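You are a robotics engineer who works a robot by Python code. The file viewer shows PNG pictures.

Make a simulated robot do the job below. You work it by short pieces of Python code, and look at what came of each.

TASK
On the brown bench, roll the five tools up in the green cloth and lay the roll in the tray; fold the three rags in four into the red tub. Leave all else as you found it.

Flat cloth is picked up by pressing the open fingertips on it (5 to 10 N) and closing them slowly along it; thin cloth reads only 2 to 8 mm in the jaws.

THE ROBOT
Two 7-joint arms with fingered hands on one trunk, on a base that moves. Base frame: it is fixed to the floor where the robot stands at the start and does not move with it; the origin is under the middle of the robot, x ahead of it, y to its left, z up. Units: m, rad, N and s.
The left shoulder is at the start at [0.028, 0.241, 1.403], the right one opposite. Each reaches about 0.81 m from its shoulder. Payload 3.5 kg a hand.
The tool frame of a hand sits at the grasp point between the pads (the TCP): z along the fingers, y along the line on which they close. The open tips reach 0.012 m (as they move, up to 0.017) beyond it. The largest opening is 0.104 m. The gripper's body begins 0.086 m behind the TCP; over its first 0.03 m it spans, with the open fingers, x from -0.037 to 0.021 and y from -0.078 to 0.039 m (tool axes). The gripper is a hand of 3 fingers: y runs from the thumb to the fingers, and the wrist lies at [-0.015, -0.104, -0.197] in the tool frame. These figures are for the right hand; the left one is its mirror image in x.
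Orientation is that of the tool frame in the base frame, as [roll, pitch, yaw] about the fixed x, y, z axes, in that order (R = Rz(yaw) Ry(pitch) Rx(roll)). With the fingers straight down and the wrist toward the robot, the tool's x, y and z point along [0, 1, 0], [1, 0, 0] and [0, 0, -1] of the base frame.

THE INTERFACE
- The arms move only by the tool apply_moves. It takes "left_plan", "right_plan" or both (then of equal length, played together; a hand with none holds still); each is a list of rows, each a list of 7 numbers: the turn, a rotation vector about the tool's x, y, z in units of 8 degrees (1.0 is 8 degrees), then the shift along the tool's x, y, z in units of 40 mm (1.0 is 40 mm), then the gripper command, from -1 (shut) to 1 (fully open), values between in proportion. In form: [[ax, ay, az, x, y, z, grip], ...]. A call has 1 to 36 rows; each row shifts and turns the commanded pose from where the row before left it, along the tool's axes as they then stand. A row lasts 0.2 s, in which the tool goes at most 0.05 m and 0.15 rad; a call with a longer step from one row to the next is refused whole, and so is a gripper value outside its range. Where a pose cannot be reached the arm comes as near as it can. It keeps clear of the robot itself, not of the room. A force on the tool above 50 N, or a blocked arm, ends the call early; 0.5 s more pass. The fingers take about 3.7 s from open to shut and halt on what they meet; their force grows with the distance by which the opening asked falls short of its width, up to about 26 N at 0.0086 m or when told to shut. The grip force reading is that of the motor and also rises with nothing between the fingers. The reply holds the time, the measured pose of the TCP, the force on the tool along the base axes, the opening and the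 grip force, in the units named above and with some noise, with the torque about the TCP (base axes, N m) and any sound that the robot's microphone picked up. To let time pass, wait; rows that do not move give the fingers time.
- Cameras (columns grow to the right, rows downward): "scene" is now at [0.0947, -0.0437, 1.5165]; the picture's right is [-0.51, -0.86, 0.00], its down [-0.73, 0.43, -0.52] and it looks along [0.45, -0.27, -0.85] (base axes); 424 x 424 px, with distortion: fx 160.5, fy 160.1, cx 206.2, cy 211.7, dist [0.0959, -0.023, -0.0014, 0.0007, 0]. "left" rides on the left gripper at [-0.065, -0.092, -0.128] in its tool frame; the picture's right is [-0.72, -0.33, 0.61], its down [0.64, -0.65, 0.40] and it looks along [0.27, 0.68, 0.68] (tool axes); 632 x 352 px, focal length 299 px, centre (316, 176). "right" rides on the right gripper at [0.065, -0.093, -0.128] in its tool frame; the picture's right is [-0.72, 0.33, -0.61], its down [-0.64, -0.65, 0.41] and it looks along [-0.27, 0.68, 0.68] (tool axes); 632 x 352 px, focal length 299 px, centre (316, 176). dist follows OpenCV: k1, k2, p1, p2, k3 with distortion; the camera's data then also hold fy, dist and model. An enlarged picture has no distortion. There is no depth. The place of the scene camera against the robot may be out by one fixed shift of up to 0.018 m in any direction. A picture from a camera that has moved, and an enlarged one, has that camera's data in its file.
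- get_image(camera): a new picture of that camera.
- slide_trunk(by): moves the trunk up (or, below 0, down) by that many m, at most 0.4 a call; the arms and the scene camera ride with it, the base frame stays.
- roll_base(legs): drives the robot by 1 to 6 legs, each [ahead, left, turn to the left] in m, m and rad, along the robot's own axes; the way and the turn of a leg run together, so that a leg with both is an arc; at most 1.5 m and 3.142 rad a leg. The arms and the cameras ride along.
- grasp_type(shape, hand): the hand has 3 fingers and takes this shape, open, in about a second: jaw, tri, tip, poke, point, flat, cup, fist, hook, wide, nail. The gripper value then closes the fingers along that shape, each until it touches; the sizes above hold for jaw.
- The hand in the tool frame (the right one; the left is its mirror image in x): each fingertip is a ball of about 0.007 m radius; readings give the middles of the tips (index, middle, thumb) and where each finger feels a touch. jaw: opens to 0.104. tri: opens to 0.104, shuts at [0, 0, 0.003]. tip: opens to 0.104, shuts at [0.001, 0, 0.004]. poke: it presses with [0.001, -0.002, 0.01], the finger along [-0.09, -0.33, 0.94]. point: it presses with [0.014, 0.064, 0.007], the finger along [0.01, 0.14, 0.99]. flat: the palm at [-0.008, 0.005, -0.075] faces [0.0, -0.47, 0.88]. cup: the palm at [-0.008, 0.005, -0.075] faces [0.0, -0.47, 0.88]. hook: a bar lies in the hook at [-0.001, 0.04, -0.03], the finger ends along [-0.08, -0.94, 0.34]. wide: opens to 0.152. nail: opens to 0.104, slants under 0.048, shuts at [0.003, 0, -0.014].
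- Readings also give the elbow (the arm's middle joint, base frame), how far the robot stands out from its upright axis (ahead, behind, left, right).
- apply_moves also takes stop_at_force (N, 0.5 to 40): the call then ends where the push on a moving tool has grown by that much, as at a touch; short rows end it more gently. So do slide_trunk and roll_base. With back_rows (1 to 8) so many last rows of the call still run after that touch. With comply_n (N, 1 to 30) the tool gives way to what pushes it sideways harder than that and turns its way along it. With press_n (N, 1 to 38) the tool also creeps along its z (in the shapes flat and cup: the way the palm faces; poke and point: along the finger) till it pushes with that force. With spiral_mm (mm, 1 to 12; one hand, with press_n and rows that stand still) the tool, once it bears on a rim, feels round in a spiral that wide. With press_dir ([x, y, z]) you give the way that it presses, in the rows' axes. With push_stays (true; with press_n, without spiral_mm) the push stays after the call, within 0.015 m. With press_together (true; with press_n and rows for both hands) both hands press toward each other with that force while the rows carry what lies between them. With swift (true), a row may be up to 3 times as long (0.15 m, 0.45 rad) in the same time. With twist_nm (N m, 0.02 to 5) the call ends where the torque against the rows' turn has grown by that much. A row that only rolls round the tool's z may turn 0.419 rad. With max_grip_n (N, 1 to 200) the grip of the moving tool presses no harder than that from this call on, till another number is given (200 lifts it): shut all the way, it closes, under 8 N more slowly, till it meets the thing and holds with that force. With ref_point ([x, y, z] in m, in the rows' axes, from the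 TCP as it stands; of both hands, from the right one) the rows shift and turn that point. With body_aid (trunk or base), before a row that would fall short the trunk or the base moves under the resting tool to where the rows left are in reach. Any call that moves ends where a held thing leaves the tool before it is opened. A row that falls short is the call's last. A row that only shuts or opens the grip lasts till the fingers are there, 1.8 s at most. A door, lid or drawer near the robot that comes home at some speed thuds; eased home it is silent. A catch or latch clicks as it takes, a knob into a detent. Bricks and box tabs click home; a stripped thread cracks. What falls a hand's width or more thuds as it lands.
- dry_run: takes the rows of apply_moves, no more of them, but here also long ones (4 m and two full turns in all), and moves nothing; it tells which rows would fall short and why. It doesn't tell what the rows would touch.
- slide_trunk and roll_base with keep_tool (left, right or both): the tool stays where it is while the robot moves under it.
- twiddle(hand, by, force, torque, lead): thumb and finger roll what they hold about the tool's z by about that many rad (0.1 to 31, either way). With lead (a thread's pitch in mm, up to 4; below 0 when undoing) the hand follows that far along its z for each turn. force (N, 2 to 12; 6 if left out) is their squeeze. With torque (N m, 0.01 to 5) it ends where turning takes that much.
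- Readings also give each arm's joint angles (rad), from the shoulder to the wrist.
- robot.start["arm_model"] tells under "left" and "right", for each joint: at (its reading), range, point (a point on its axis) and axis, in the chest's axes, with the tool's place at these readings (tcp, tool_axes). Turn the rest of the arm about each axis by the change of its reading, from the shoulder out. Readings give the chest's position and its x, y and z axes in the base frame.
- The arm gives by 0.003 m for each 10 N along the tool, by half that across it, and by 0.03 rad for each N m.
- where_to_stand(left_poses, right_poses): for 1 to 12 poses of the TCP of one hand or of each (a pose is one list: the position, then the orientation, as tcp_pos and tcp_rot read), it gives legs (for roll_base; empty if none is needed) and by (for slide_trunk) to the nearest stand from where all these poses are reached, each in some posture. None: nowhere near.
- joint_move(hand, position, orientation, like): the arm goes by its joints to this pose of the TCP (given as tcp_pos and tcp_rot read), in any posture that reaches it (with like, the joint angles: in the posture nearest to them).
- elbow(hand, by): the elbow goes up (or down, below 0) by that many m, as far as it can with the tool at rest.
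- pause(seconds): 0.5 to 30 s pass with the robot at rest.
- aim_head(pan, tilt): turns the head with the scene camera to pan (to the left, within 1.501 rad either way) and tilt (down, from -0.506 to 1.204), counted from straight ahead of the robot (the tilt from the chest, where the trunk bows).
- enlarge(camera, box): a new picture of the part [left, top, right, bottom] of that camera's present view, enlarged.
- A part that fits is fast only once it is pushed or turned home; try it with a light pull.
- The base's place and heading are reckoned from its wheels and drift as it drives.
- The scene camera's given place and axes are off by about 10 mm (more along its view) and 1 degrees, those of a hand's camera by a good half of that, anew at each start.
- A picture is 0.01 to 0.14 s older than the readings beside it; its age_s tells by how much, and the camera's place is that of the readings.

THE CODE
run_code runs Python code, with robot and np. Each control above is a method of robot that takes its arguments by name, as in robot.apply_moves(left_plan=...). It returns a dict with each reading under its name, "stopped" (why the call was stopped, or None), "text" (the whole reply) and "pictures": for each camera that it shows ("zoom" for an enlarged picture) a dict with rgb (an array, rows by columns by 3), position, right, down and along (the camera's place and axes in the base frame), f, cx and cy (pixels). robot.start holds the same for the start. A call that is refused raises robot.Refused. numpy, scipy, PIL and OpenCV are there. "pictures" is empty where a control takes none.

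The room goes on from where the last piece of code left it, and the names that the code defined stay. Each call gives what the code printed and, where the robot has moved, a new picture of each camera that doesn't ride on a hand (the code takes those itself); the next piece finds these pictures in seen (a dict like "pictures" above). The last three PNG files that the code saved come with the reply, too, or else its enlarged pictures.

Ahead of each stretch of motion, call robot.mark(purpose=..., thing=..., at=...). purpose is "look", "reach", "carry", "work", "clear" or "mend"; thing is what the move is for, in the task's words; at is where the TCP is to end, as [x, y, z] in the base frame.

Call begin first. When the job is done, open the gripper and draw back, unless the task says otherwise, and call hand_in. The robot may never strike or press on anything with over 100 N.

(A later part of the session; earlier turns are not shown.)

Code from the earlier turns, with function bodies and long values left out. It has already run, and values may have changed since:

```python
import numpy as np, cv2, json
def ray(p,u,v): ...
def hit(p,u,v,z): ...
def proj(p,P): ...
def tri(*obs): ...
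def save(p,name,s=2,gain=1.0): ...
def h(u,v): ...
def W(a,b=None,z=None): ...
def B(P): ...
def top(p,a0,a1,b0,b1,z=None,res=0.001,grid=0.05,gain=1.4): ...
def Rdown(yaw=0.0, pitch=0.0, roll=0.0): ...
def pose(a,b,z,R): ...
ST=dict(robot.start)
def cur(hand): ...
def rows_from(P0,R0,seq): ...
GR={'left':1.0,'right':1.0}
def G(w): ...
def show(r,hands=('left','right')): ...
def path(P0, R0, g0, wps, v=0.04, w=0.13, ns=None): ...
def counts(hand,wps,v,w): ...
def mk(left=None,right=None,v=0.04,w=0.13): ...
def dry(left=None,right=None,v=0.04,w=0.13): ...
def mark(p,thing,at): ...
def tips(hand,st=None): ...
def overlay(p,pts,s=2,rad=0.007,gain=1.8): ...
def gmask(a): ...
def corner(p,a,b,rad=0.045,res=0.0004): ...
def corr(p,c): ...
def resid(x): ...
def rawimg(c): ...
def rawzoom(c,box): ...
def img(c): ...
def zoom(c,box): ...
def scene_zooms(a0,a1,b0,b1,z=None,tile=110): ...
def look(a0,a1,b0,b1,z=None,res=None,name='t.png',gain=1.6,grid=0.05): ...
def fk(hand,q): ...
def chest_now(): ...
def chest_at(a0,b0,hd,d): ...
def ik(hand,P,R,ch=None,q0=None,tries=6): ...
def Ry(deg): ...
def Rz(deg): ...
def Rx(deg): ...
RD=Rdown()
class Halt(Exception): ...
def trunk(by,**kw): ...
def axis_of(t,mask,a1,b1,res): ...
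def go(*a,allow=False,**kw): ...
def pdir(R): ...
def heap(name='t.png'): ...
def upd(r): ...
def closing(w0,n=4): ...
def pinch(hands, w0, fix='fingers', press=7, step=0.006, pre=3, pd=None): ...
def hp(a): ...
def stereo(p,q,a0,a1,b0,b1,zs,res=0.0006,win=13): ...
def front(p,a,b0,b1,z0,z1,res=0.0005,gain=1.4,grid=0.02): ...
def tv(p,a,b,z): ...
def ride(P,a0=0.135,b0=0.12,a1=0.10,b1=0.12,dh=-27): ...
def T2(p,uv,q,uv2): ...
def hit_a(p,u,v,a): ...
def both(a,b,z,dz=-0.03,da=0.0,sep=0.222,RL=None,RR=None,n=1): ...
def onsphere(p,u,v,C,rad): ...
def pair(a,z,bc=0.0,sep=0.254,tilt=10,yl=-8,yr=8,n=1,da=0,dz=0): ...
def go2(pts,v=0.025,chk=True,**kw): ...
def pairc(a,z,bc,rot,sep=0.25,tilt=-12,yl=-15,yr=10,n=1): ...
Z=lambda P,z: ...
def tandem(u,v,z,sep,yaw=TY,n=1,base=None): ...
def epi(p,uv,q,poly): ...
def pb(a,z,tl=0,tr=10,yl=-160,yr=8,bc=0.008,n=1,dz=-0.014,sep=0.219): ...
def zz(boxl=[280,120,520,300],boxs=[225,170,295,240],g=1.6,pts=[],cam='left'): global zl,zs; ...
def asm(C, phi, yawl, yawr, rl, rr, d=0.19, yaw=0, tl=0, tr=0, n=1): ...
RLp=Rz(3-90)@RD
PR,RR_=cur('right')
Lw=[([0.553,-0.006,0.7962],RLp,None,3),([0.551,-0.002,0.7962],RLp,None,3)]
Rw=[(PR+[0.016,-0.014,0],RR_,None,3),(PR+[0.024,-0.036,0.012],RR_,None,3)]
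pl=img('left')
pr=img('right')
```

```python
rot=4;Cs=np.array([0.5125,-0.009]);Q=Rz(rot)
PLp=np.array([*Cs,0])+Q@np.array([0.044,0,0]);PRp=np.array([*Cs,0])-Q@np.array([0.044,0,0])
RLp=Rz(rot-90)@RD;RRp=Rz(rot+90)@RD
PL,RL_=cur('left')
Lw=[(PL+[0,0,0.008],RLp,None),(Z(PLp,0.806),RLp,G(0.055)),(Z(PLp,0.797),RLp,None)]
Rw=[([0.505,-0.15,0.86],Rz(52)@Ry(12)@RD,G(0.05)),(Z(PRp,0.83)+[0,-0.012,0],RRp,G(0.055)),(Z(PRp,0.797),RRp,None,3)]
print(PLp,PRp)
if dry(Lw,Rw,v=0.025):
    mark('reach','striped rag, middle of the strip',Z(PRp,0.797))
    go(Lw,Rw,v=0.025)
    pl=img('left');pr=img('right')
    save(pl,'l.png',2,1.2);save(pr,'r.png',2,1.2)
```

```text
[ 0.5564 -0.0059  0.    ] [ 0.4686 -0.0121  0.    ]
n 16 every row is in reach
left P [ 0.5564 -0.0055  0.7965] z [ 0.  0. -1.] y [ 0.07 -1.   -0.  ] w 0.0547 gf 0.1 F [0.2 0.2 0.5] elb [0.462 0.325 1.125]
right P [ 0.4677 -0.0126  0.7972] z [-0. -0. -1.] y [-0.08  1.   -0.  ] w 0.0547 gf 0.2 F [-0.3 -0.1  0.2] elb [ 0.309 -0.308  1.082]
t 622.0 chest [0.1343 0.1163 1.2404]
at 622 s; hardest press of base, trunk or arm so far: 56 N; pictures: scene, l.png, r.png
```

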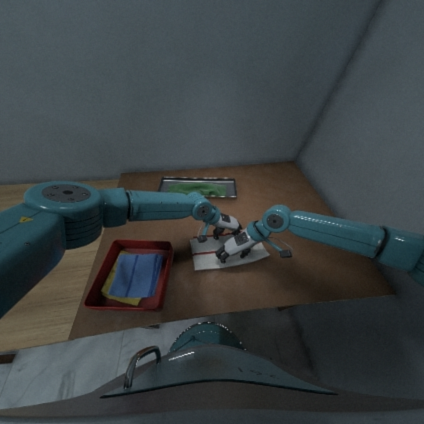

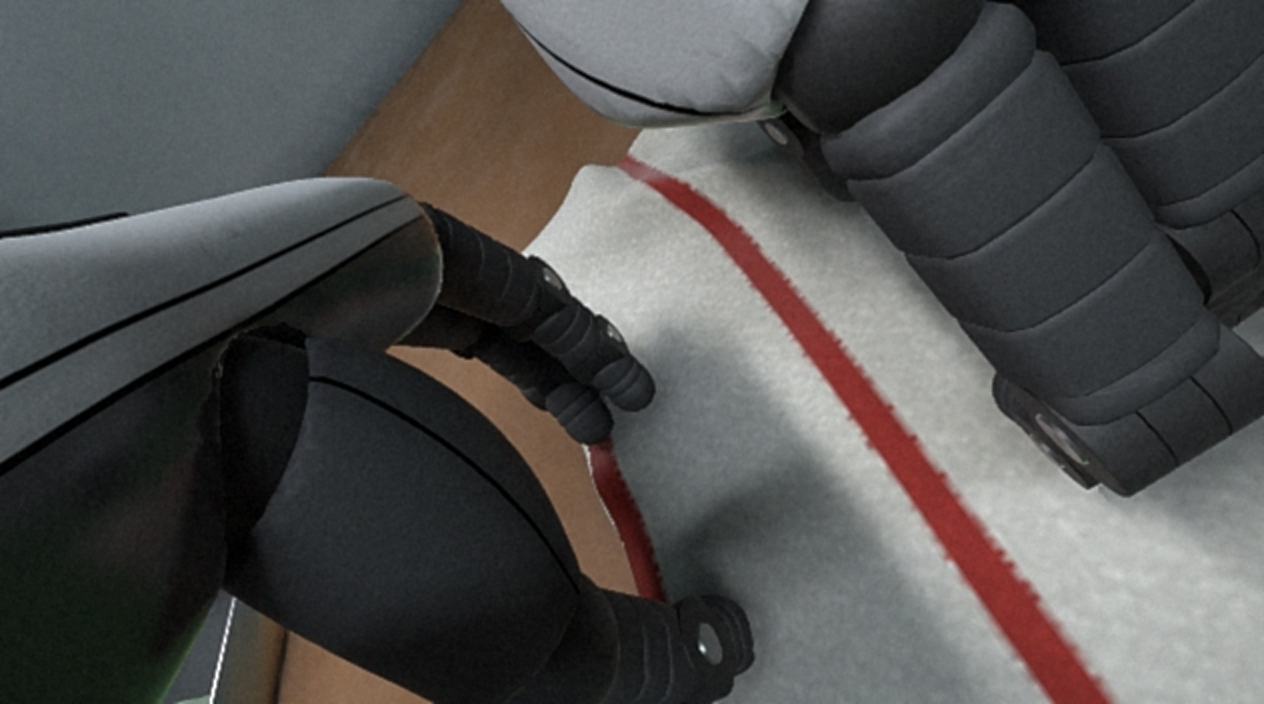

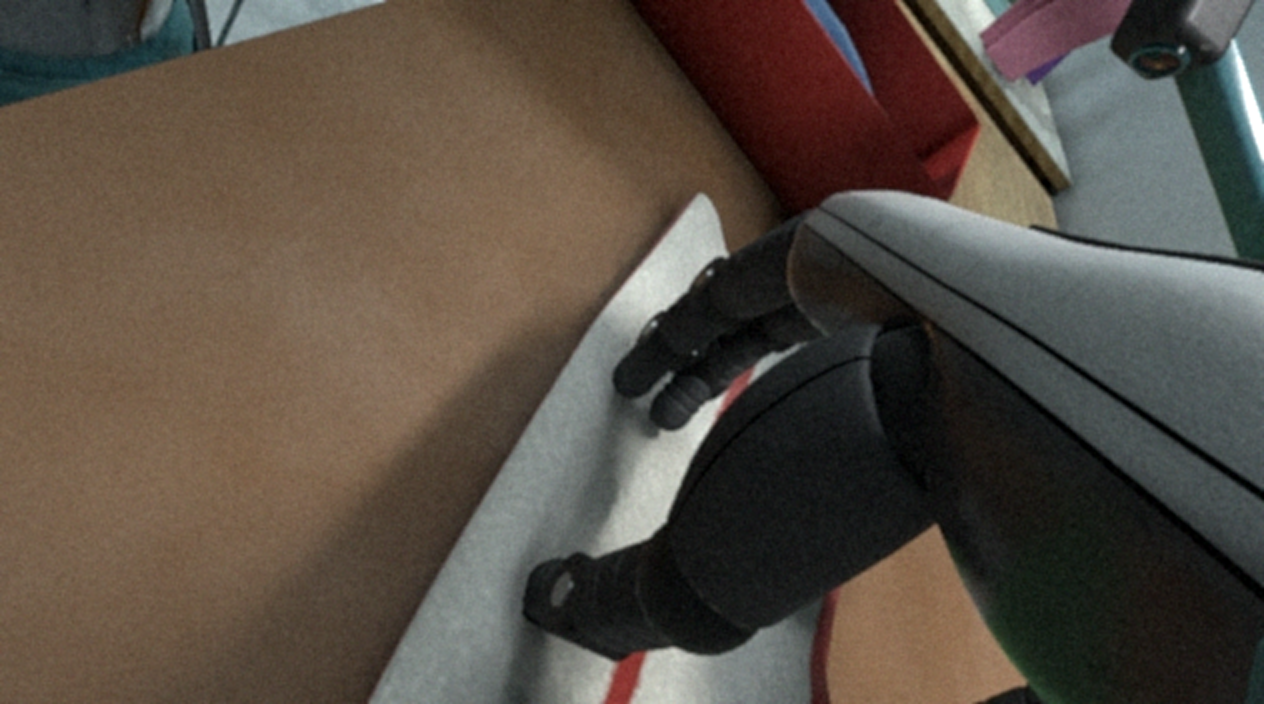

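```python
mark('work','striped rag, pinch the middle for the second fold',Z(PRp,0.793))
r=pinch(['left','right'],0.054,fix='mid',press=8)
pl=img('left');pr=img('right')
save(pl,'l.png',2,1.2);save(pr,'r.png',2,1.2)
save(zoom('scene',[175,190,285,290]),'s.png',2,1.4)
```

```text
NOTE ['stopped in row 5 (left hand): the held thing left the tool; the commanded pose is now the measured one']
STOPPED stopped in row 5 (left hand): the held thing left the tool; the commanded pose is now the measured one
left P [ 0.5563 -0.0076  0.7948] z [ 0.01 -0.01 -1.  ] y [ 0.07 -1.    0.01] w 0.0475 gf 0.0 F [-0.5  1.3  5.2] elb [0.46  0.324 1.121]
right P [ 0.4679 -0.0107  0.7921] z [-0.  0. -1.] y [-0.08  1.    0.  ] w 0.0201 gf 6.6 F [0.1 1.  2.9] elb [ 0.31  -0.306  1.079]
t 624.0 chest [0.1338 0.1168 1.2404]
left P [ 0.5571 -0.0065  0.7947] z [ 0.01 -0.01 -1.  ] y [ 0.07 -1.    0.01] w 0.0418 gf 0.1 F [0.4 0.5 7.8] elb [0.459 0.326 1.119]
right P [ 0.4689 -0.0123  0.7923] z [-0.  0. -1.] y [-0.08  1.    0.  ] w 0.0046 gf 26.0 F [-0.6 -0.1  8. ] elb [ 0.308 -0.307  1.078]
t 654.9 chest [0.1336 0.1167 1.2405]
at 655 s; hardest press of base, trunk or arm so far: 56 N; pictures: scene, l.png, r.png, s.png
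```

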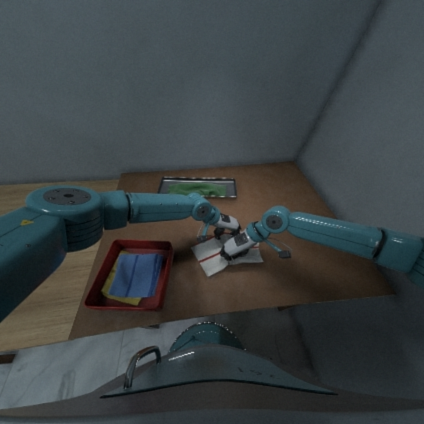

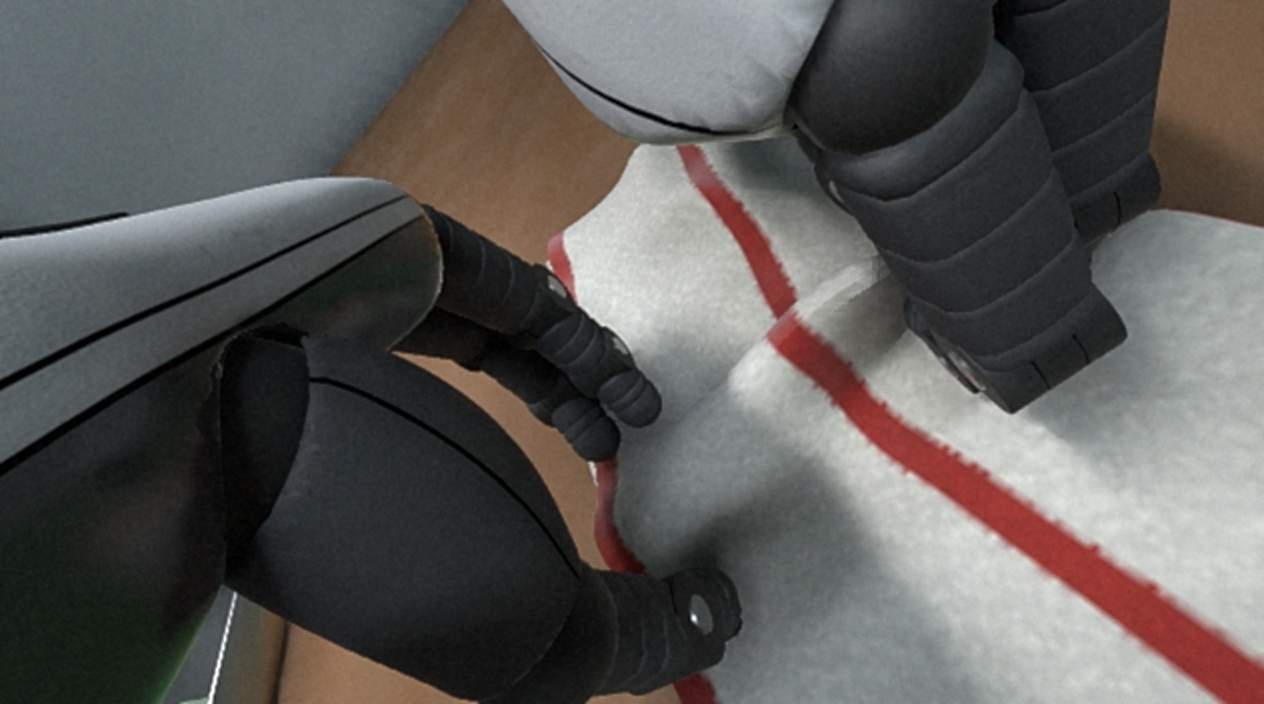

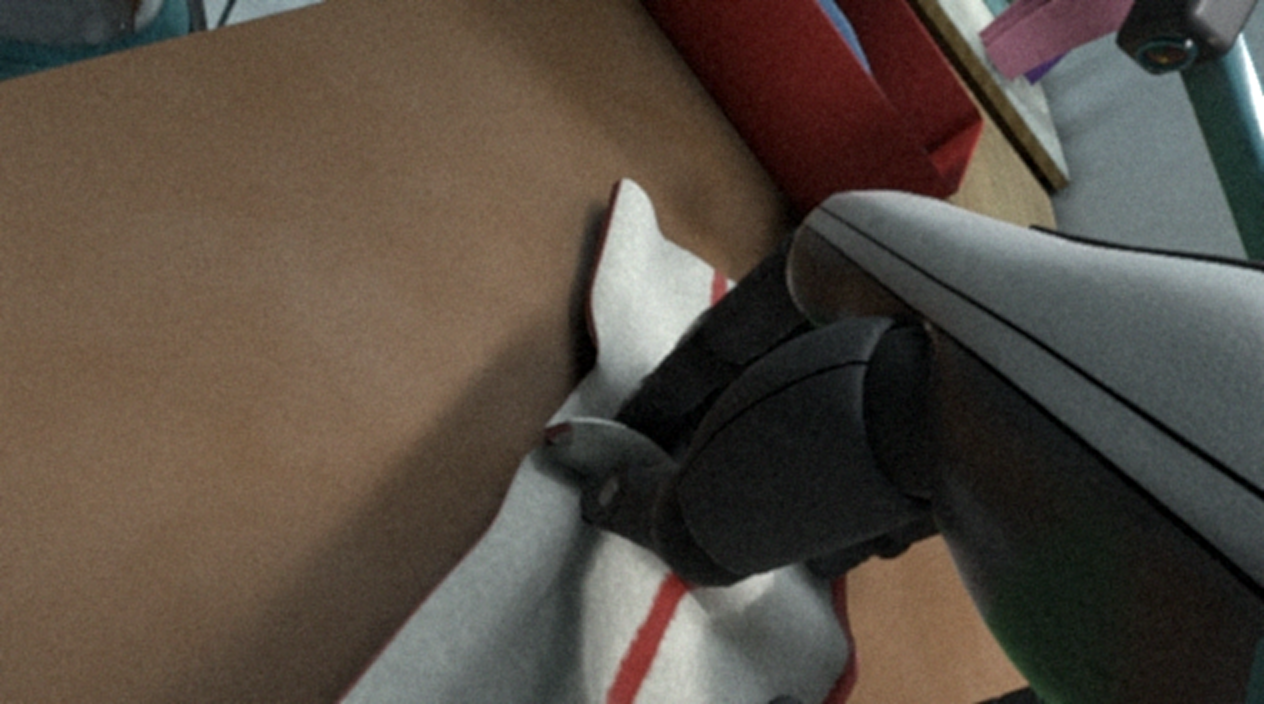

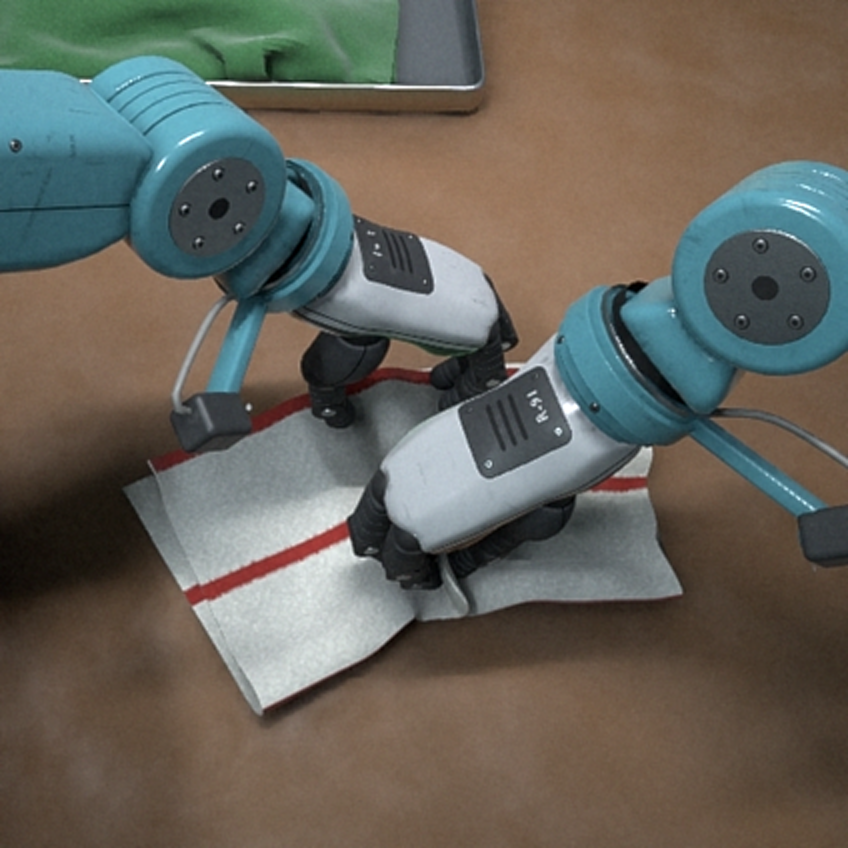

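```python
print(r['text'])
print(GR)
```

```text
clock: 654.9
left_tcp_pos: [0.5056, -0.2341, 0.7947]
left_tcp_rot: [3.133, -0.009, -0.352]
left_ft_force: [0.6, 0.3, 7.8]
left_mean force: [-0.33, 0.07, 7.98]
left_torque: [-0.02, 0.01, -0.02]
left_gripper_width: 0.0418
left_grasp_force: 0.1
left_shape: jaw
left_fingertips: [[-0.0055, 0.0281, 0.0041], [0.0113, 0.0276, 0.0043], [-0.0006, -0.0288, 0.0033]]
left_joint angles: [1.293, 0.106, -1.871, 1.131, 1.662, -0.496, -0.485]
left_elbow: [0.552, 0.109, 1.119]
right_tcp_pos: [0.4227, -0.2033, 0.7923]
right_tcp_rot: [3.14, 0.0, 2.796]
right_ft_force: [-0.6, 0.2, 8.0]
right_mean force: [-0.03, 0.94, 7.98]
right_torque: [-0.13, -0.14, -0.06]
right_gripper_width: 0.0046
right_grasp_force: 26.0
right_shape: jaw
right_fingertips: [[0.0018, 0.0077, 0.0036], [-0.0115, 0.0081, 0.0028], [-0.0017, -0.0071, 0.0017]]
right_joint angles: [0.986, 0.649, -1.452, 1.614, 1.569, -0.881, -1.025]
right_elbow: [0.155, -0.406, 1.078]
left joints allow a turn about the tool's z of: [0.524, 0.0]
right joints allow a turn about the tool's z of: [2.793, -1.396]
trunk travel left (down, up): [-0.334, 0.42]
robot x, y, heading: [0.1379, 0.0721, -0.536]
stands out: [0.52, 0.24, 0.32, 0.47]
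chest position: [0.1697, 0.0517, 1.2405]
chest axes: [[0.8548, -0.5092, -0.1006], [0.5118, 0.8591, -0.0002], [0.0866, -0.0514, 0.9949]]
head pan, tilt: [-0.002, 0.92]
hardest press of base, trunk or arm so far: 56 N
stops so far: 1
{'left': -1.0, 'right': -1.0}
at 655 s; hardest press of base, trunk or arm so far: 56 N; pictures: none, as the robot has not moved
```

```python
PL,RL_=cur('left')
mark('mend','striped rag, left pinch stalled',PL)
go([(PL+[0,0,0.0015],RLp,G(0.046),2)],None,allow=True)
print(ST['left_fingertips'])
wp=[(None,None,G(w_),1) for w_ in (0.040,0.034,0.028)]
r=go(wp,None,allow=True,press_n=5,max_grip_n=200)
print(ST['left_fingertips'])
pl=img('left');save(pl,'l.png',2,1.4)
```

```text
left P [ 0.5564 -0.006   0.7946] z [-0.  0. -1.] y [ 0.07 -1.   -0.  ] w 0.0471 gf 0.0 F [-0.   0.3  5.9] elb [0.458 0.324 1.119]
t 655.9 chest [0.1337 0.1166 1.2404]
[[-0.0054, 0.0299, 0.0035], [0.0105, 0.0314, 0.0044], [-0.0001, -0.0317, 0.0031]]
left P [ 0.556  -0.006   0.7945] z [-0.  0. -1.] y [ 0.07 -1.   -0.  ] w 0.03 gf 0.1 F [-0.8  0.2  6.6] elb [0.458 0.324 1.119]
t 658.3 chest [0.1337 0.1166 1.2405]
[[-0.0064, 0.0221, 0.0039], [0.0103, 0.0229, 0.0035], [0.0005, -0.0228, 0.0032]]
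at 658 s; hardest press of base, trunk or arm so far: 56 N; pictures: scene, l.png
```

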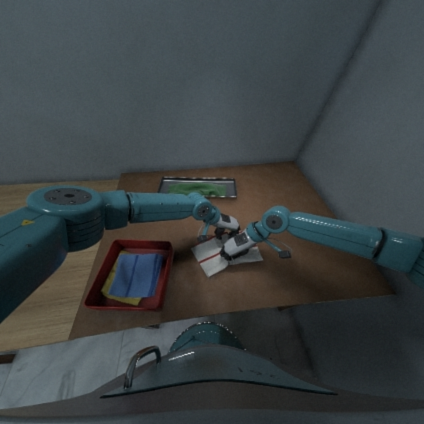

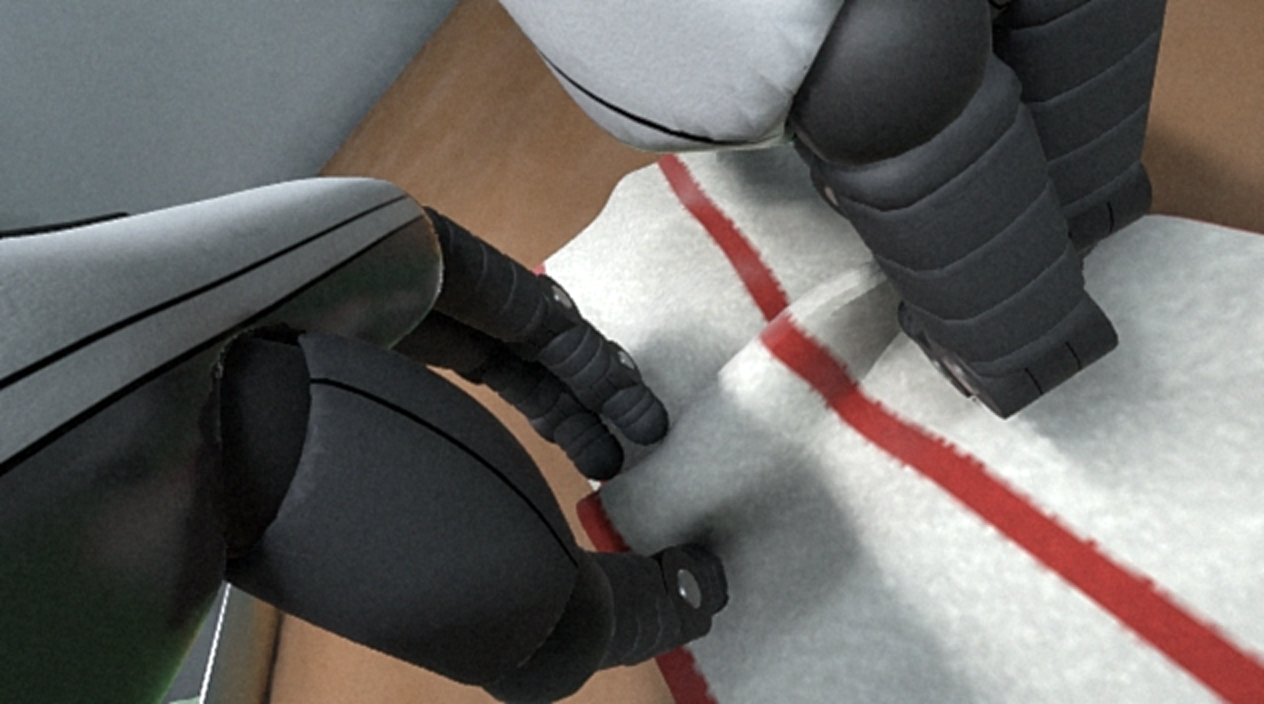

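```python
wp=[(None,None,G(w_),1) for w_ in (0.022,0.016,0.010,0.004)]+[(None,None,-1,2)]
r=go(wp,None,allow=True,press_n=6,max_grip_n=200)
print(ST['left_fingertips'])
pl=img('left');save(pl,'l.png',2,1.4)
save(zoom('scene',[175,190,285,290]),'s.png',2,1.4)
```

```text
left P [ 0.5569 -0.0057  0.7936] z [-0.  0. -1.] y [ 0.07 -1.   -0.  ] w 0.0084 gf 25.7 F [ 1.1 -0.   5.9] elb [0.458 0.324 1.118]
t 660.6 chest [0.1338 0.1165 1.2405]
[[-0.0077, 0.0092, 0.0035], [0.0111, 0.0095, 0.0029], [-0.0031, -0.0056, -0.0005]]
at 661 s; hardest press of base, trunk or arm so far: 56 N; pictures: scene, l.png, s.png
```

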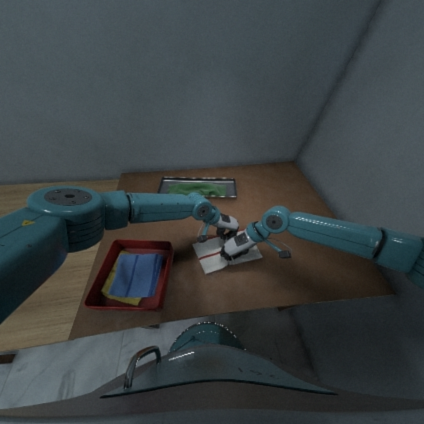

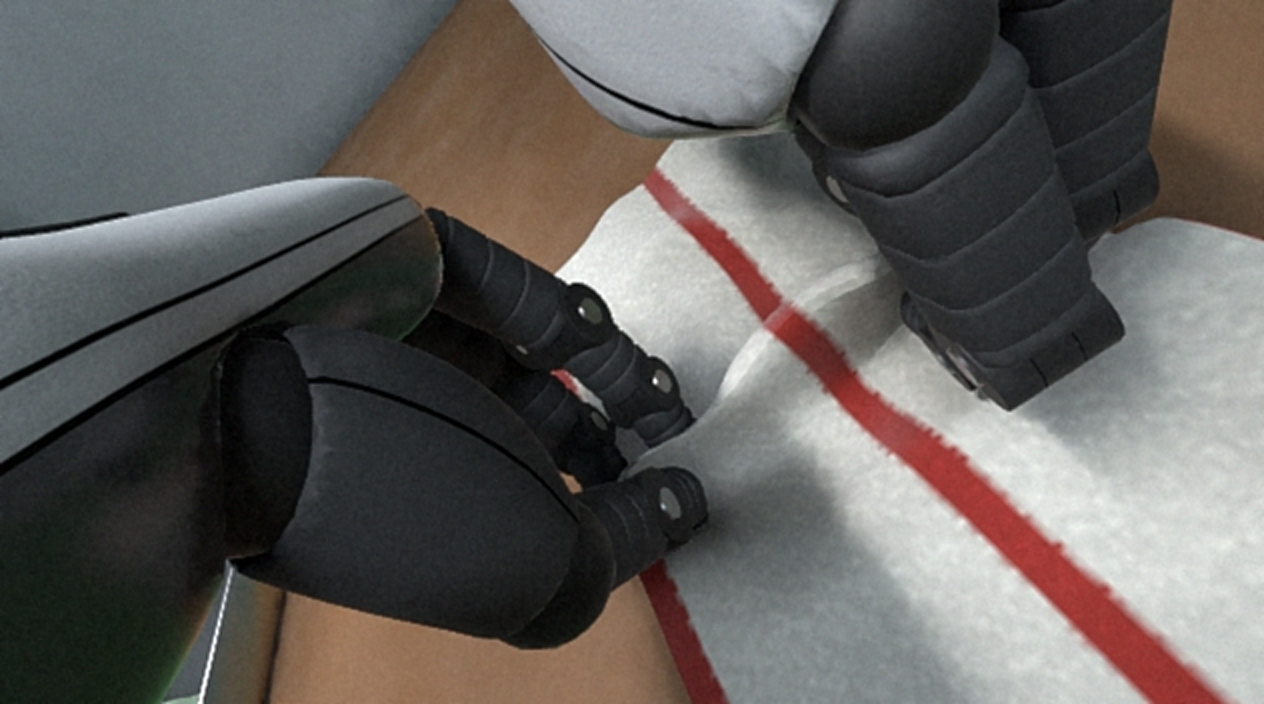

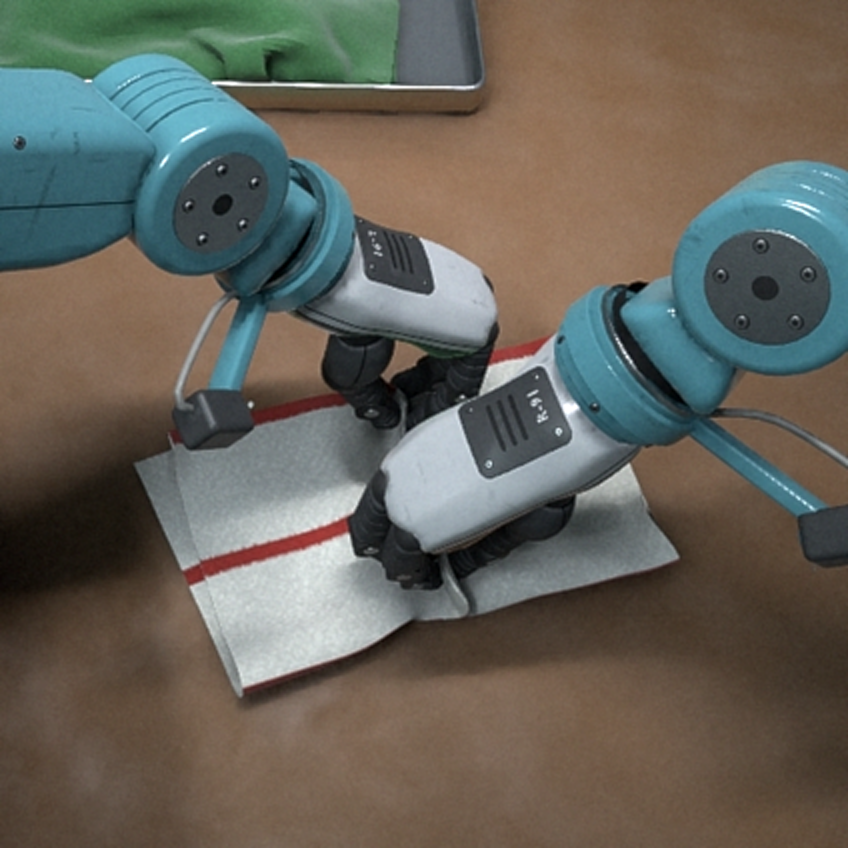

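```python
PL,RL_=cur('left');PR,RR_=cur('right')
sep=np.linalg.norm((PL-PR)[:2]);print(sep)
mark('work','striped rag, second fold',Z(PR,0.935))
go([(Z(PL,0.82),RLp,None,3),(Z(PL,0.94),RLp,None)],[(Z(PR,0.82),RRp,None,3),(Z(PR,0.94),RRp,None)],v=0.02,allow=True)
pl=img('left');pr=img('right')
save(pl,'l.png',2,1.3);save(pr,'r.png',2,1.3)
save(zoom('scene',[175,190,285,290]),'s.png',2,1.4)
```

```text
0.08825531145489213
left P [ 0.557  -0.0053  0.9373] z [-0.  0. -1.] y [ 0.07 -1.   -0.  ] w 0.0008 gf 26.2 F [-0.5  0.2 -0.1] elb [0.483 0.356 1.208]
right P [ 0.4683 -0.0138  0.9362] z [-0.  0. -1.] y [-0.07  1.    0.  ] w 0.0046 gf 26.5 F [-0.9  1.1 -0.9] elb [ 0.318 -0.336  1.137]
t 663.6 chest [0.1345 0.1163 1.2403]
at 665 s; hardest press of base, trunk or arm so far: 56 N; pictures: scene, l.png, r.png, s.png
```

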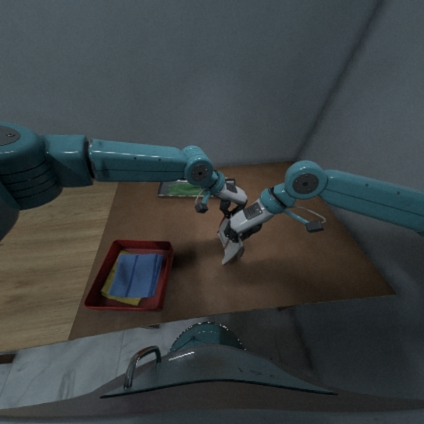

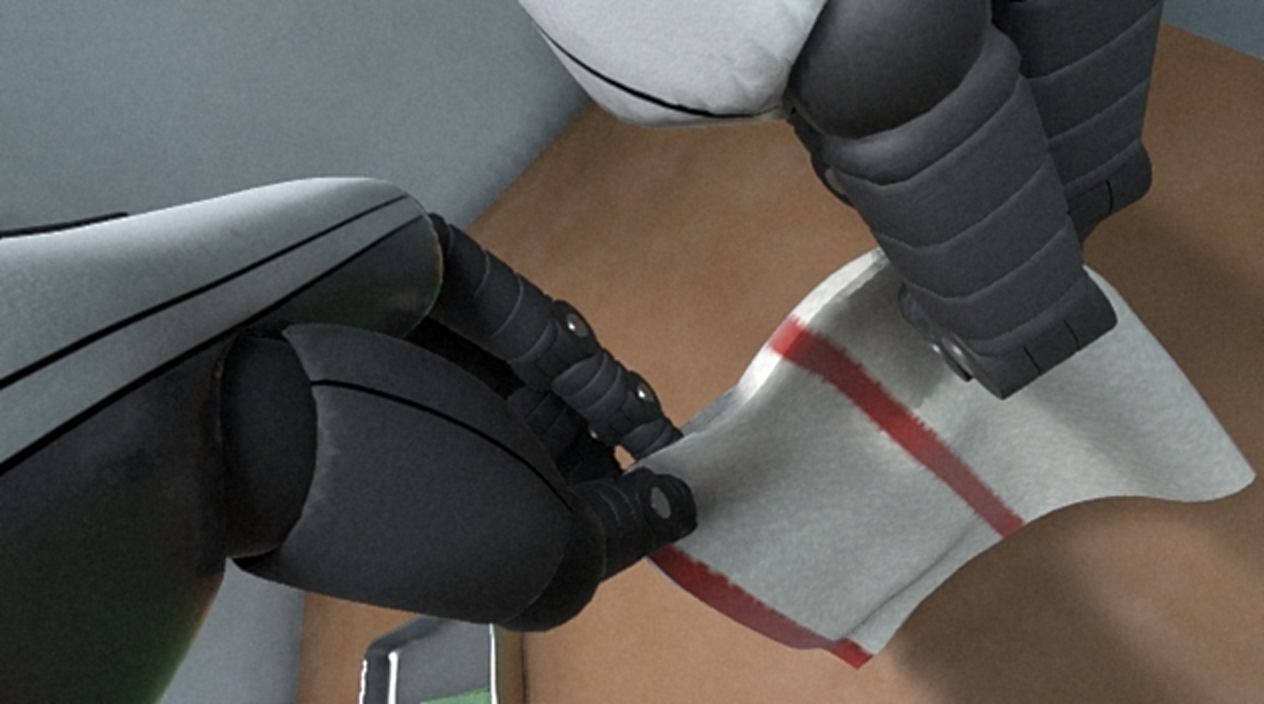

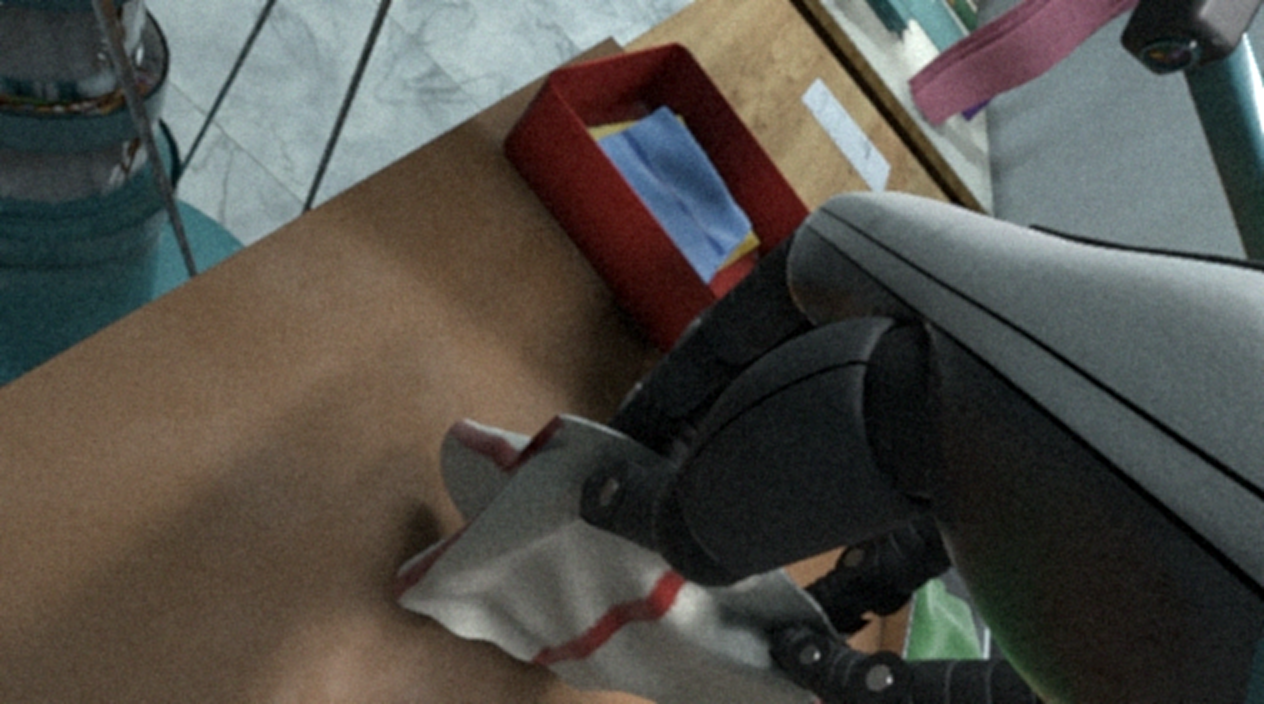

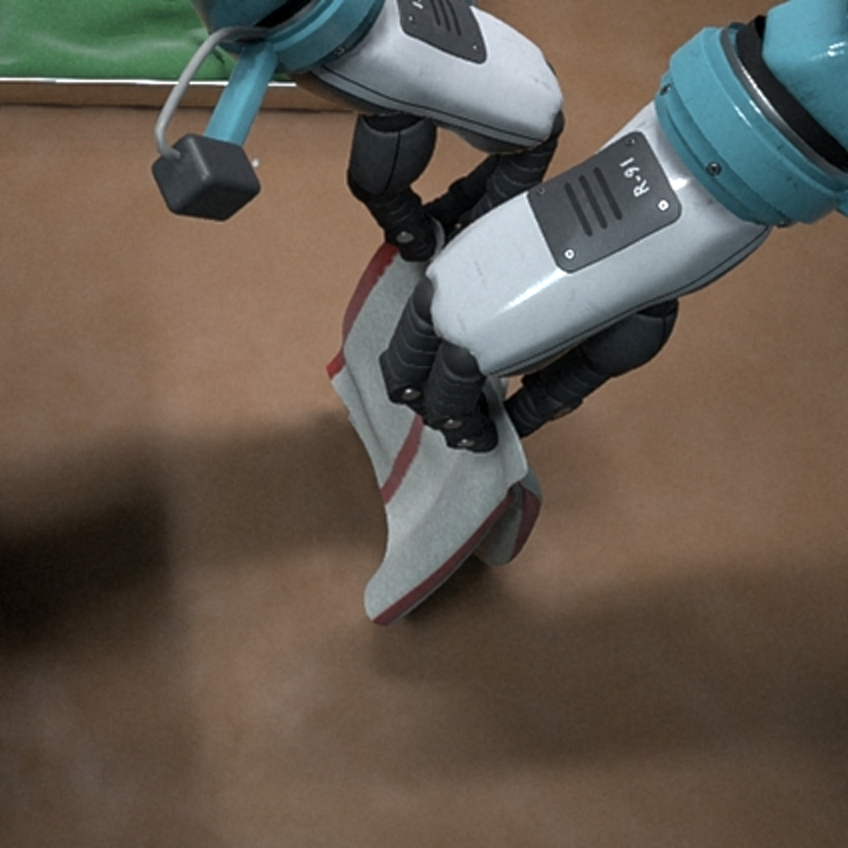

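```python
save(zoom('left',[300,220,540,352]),'l.png',2,1.6);save(zoom('right',[180,190,440,352]),'r.png',2,1.8)
save(zoom('scene',[208,215,255,275]),'s.png',2,1.8)
```

```text
at 665 s; hardest press of base, trunk or arm so far: 56 N; pictures: l.png, r.png, s.png
```

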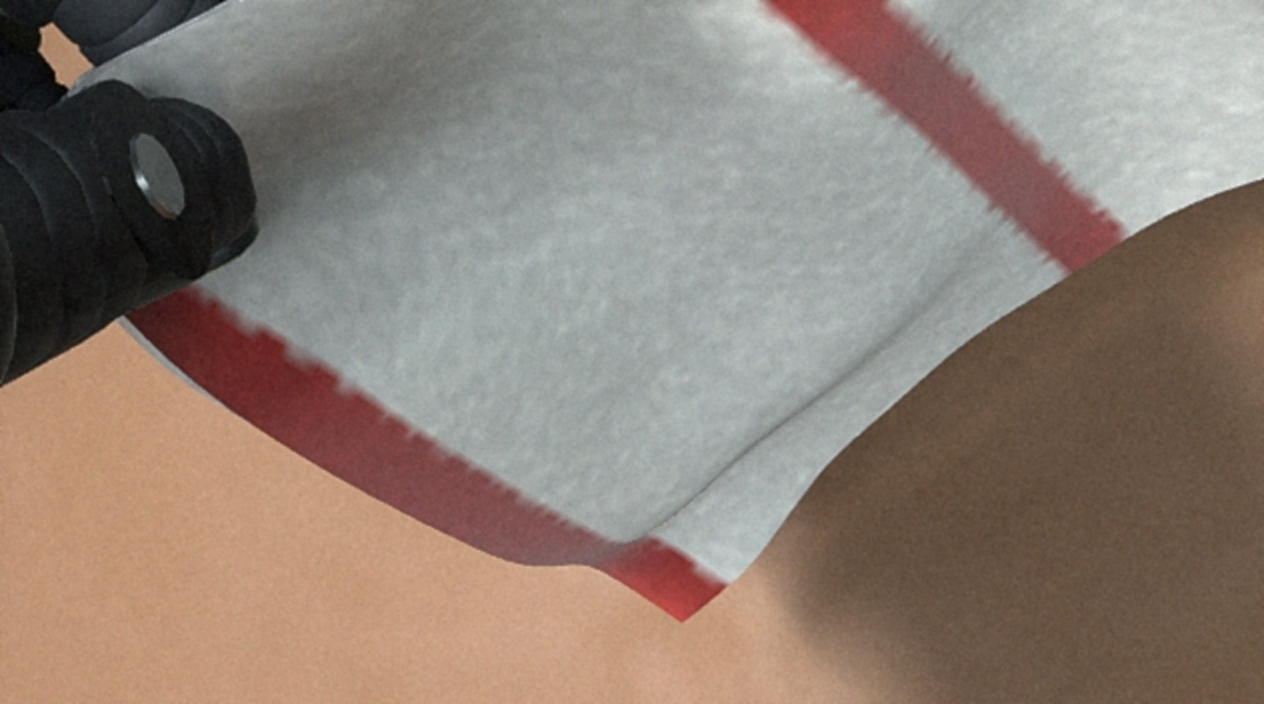

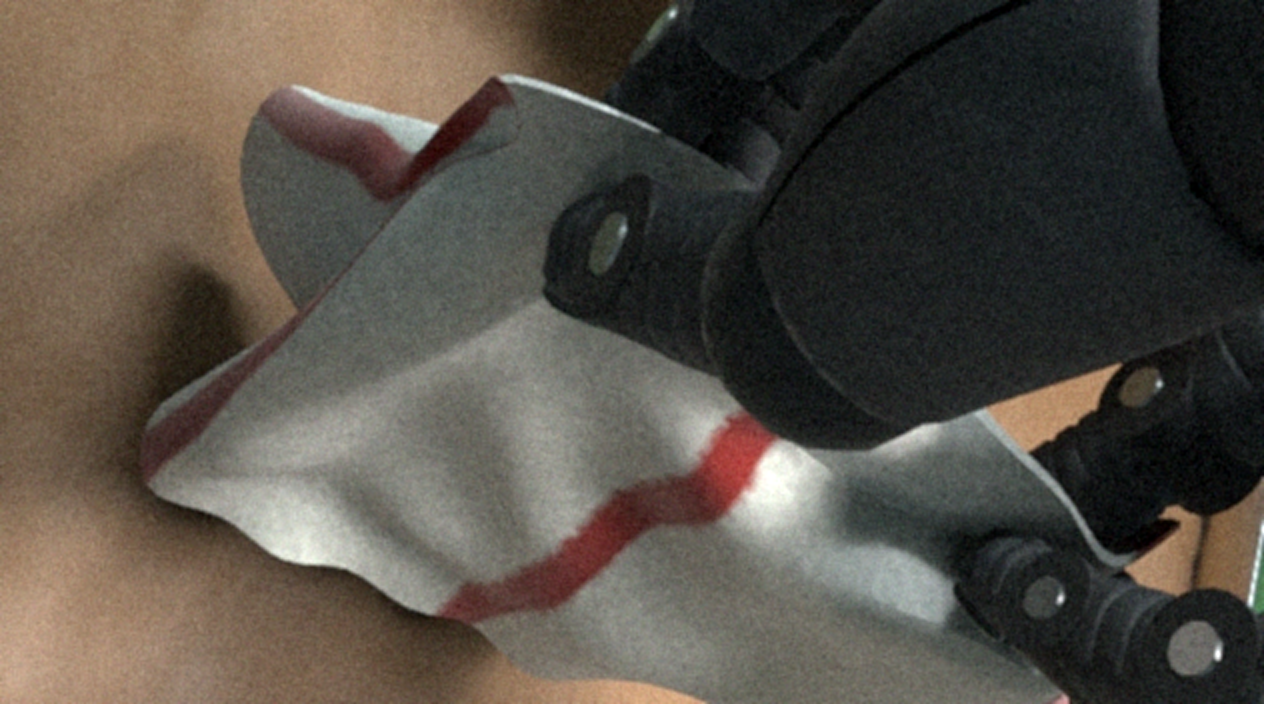

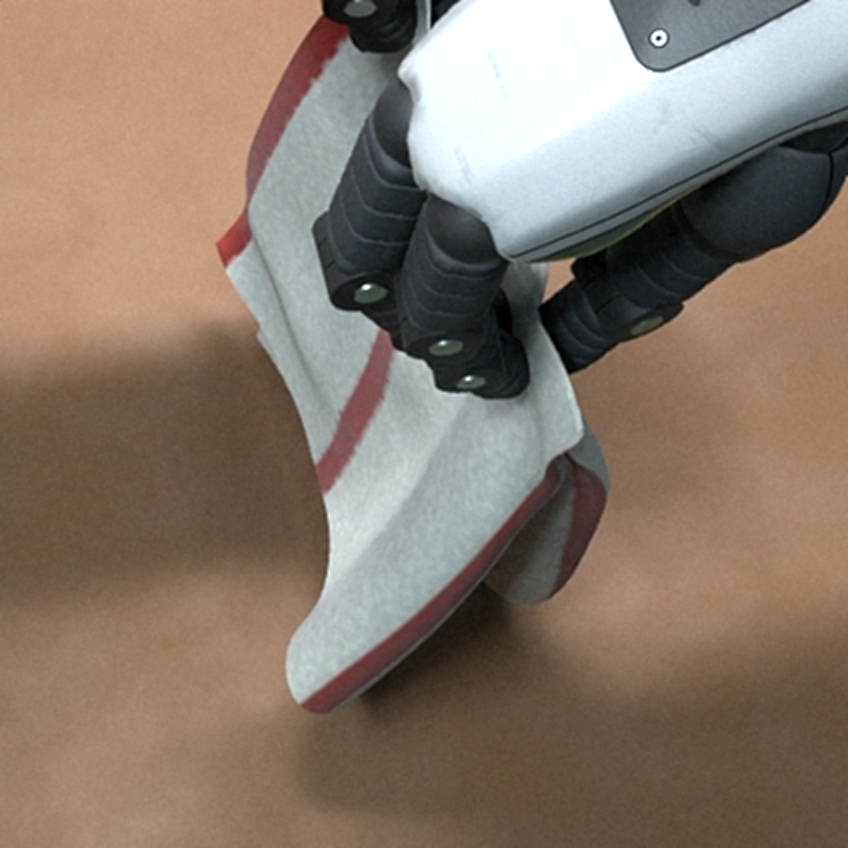

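```python
zs=zoom('scene',[208,215,255,275]);zl=zoom('left',[300,220,540,352]);zr=zoom('right',[180,190,440,352])
print('outer far',T2(zl,(682,621),zs,(219,244)))
print('stripe',T2(zl,(1095,255),zs,(322,478)))
for z in (0.783,0.80,0.82): print(z,B(hit(zs,*h(259,332),z)))
print('near L',T2(zr,(285,88),zs,(312,710)),'near R',T2(zr,(146,470),zs,(540,602)))
for uv in [(445,612),(560,680),(700,700)]:
    print([B(hit(zr,*h(*uv),z)).round(3) for z in (0.783,0.81)])
```

```text
outer far (array([0.5682, 0.029 , 0.816 ]), 0.0004)
stripe (array([0.4975, 0.0143, 0.8157]), 0.0004)
0.783 [0.5574 0.017  0.783 ]
0.8 [0.5487 0.0198 0.8   ]
0.82 [0.5384 0.0232 0.82  ]
near L (array([0.4361, 0.0294, 0.8253]), 0.0001) near R (array([ 0.4635, -0.0365,  0.8033]), 0.0003)
[array([ 0.54 , -0.018,  0.783]), array([ 0.528, -0.026,  0.81 ])]
[array([ 0.573, -0.014,  0.783]), array([ 0.558, -0.023,  0.81 ])]
[array([0.611, 0.002, 0.783]), array([ 0.592, -0.009,  0.81 ])]
at 665 s; hardest press of base, trunk or arm so far: 56 N; pictures: 1173_zoom.png, 1174_zoom.png, 1175_zoom.png
```

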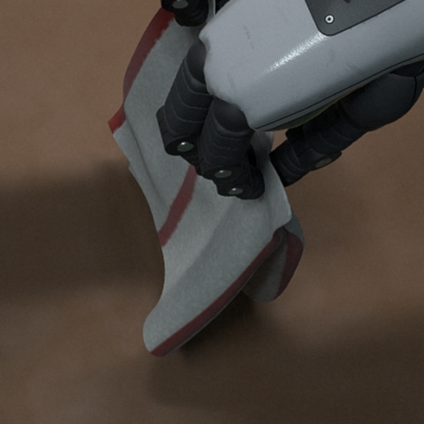

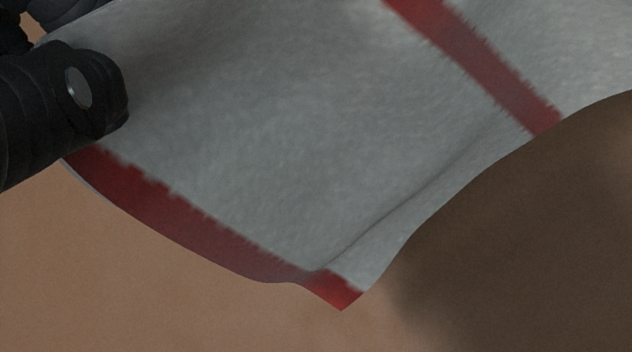

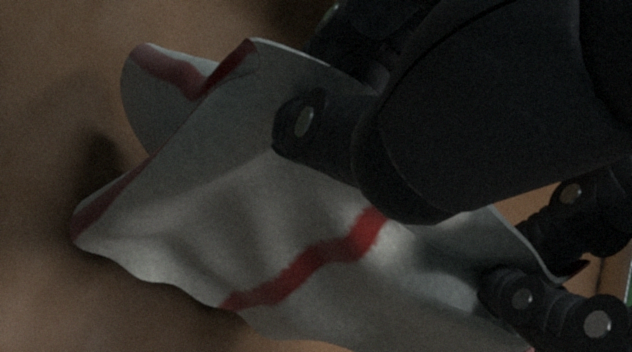

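```python
pts=[tandem(0,-0.135,0.94,sep),tandem(0,-0.06,0.918,sep),tandem(0,-0.003,0.886,sep),tandem(0,0.032,0.862,sep),tandem(0,0.051,0.850,sep)]
mark('carry','striped rag, into the red tub',pts[-1][1][0])
r=go2(pts,v=0.02)
pl=img('left');pr=img('right')
save(pl,'l.png',2,1.3);save(pr,'r.png',2,1.3)
save(zoom('scene',[75,215,195,325]),'s.png',2,1.6)
```

```text
n 24 every row is in reach
left P [0.5032 0.3554 0.8494] z [ 0.   -0.01 -1.  ] y [-0.16 -0.99  0.01] w 0.0004 gf 26.1 F [ 0.6 -0.5  0.8] elb [0.345 0.604 1.19 ]
right P [0.4159 0.3699 0.8495] z [ 0. -0. -1.] y [ 0.16  0.99 -0.  ] w 0.0046 gf 26.2 F [ 0.   0.2 -0.2] elb [ 0.355 -0.007  1.076]
t 669.7 chest [0.1346 0.1165 1.2397]
at 670 s; hardest press of base, trunk or arm so far: 56 N; pictures: scene, l.png, r.png, s.png
```

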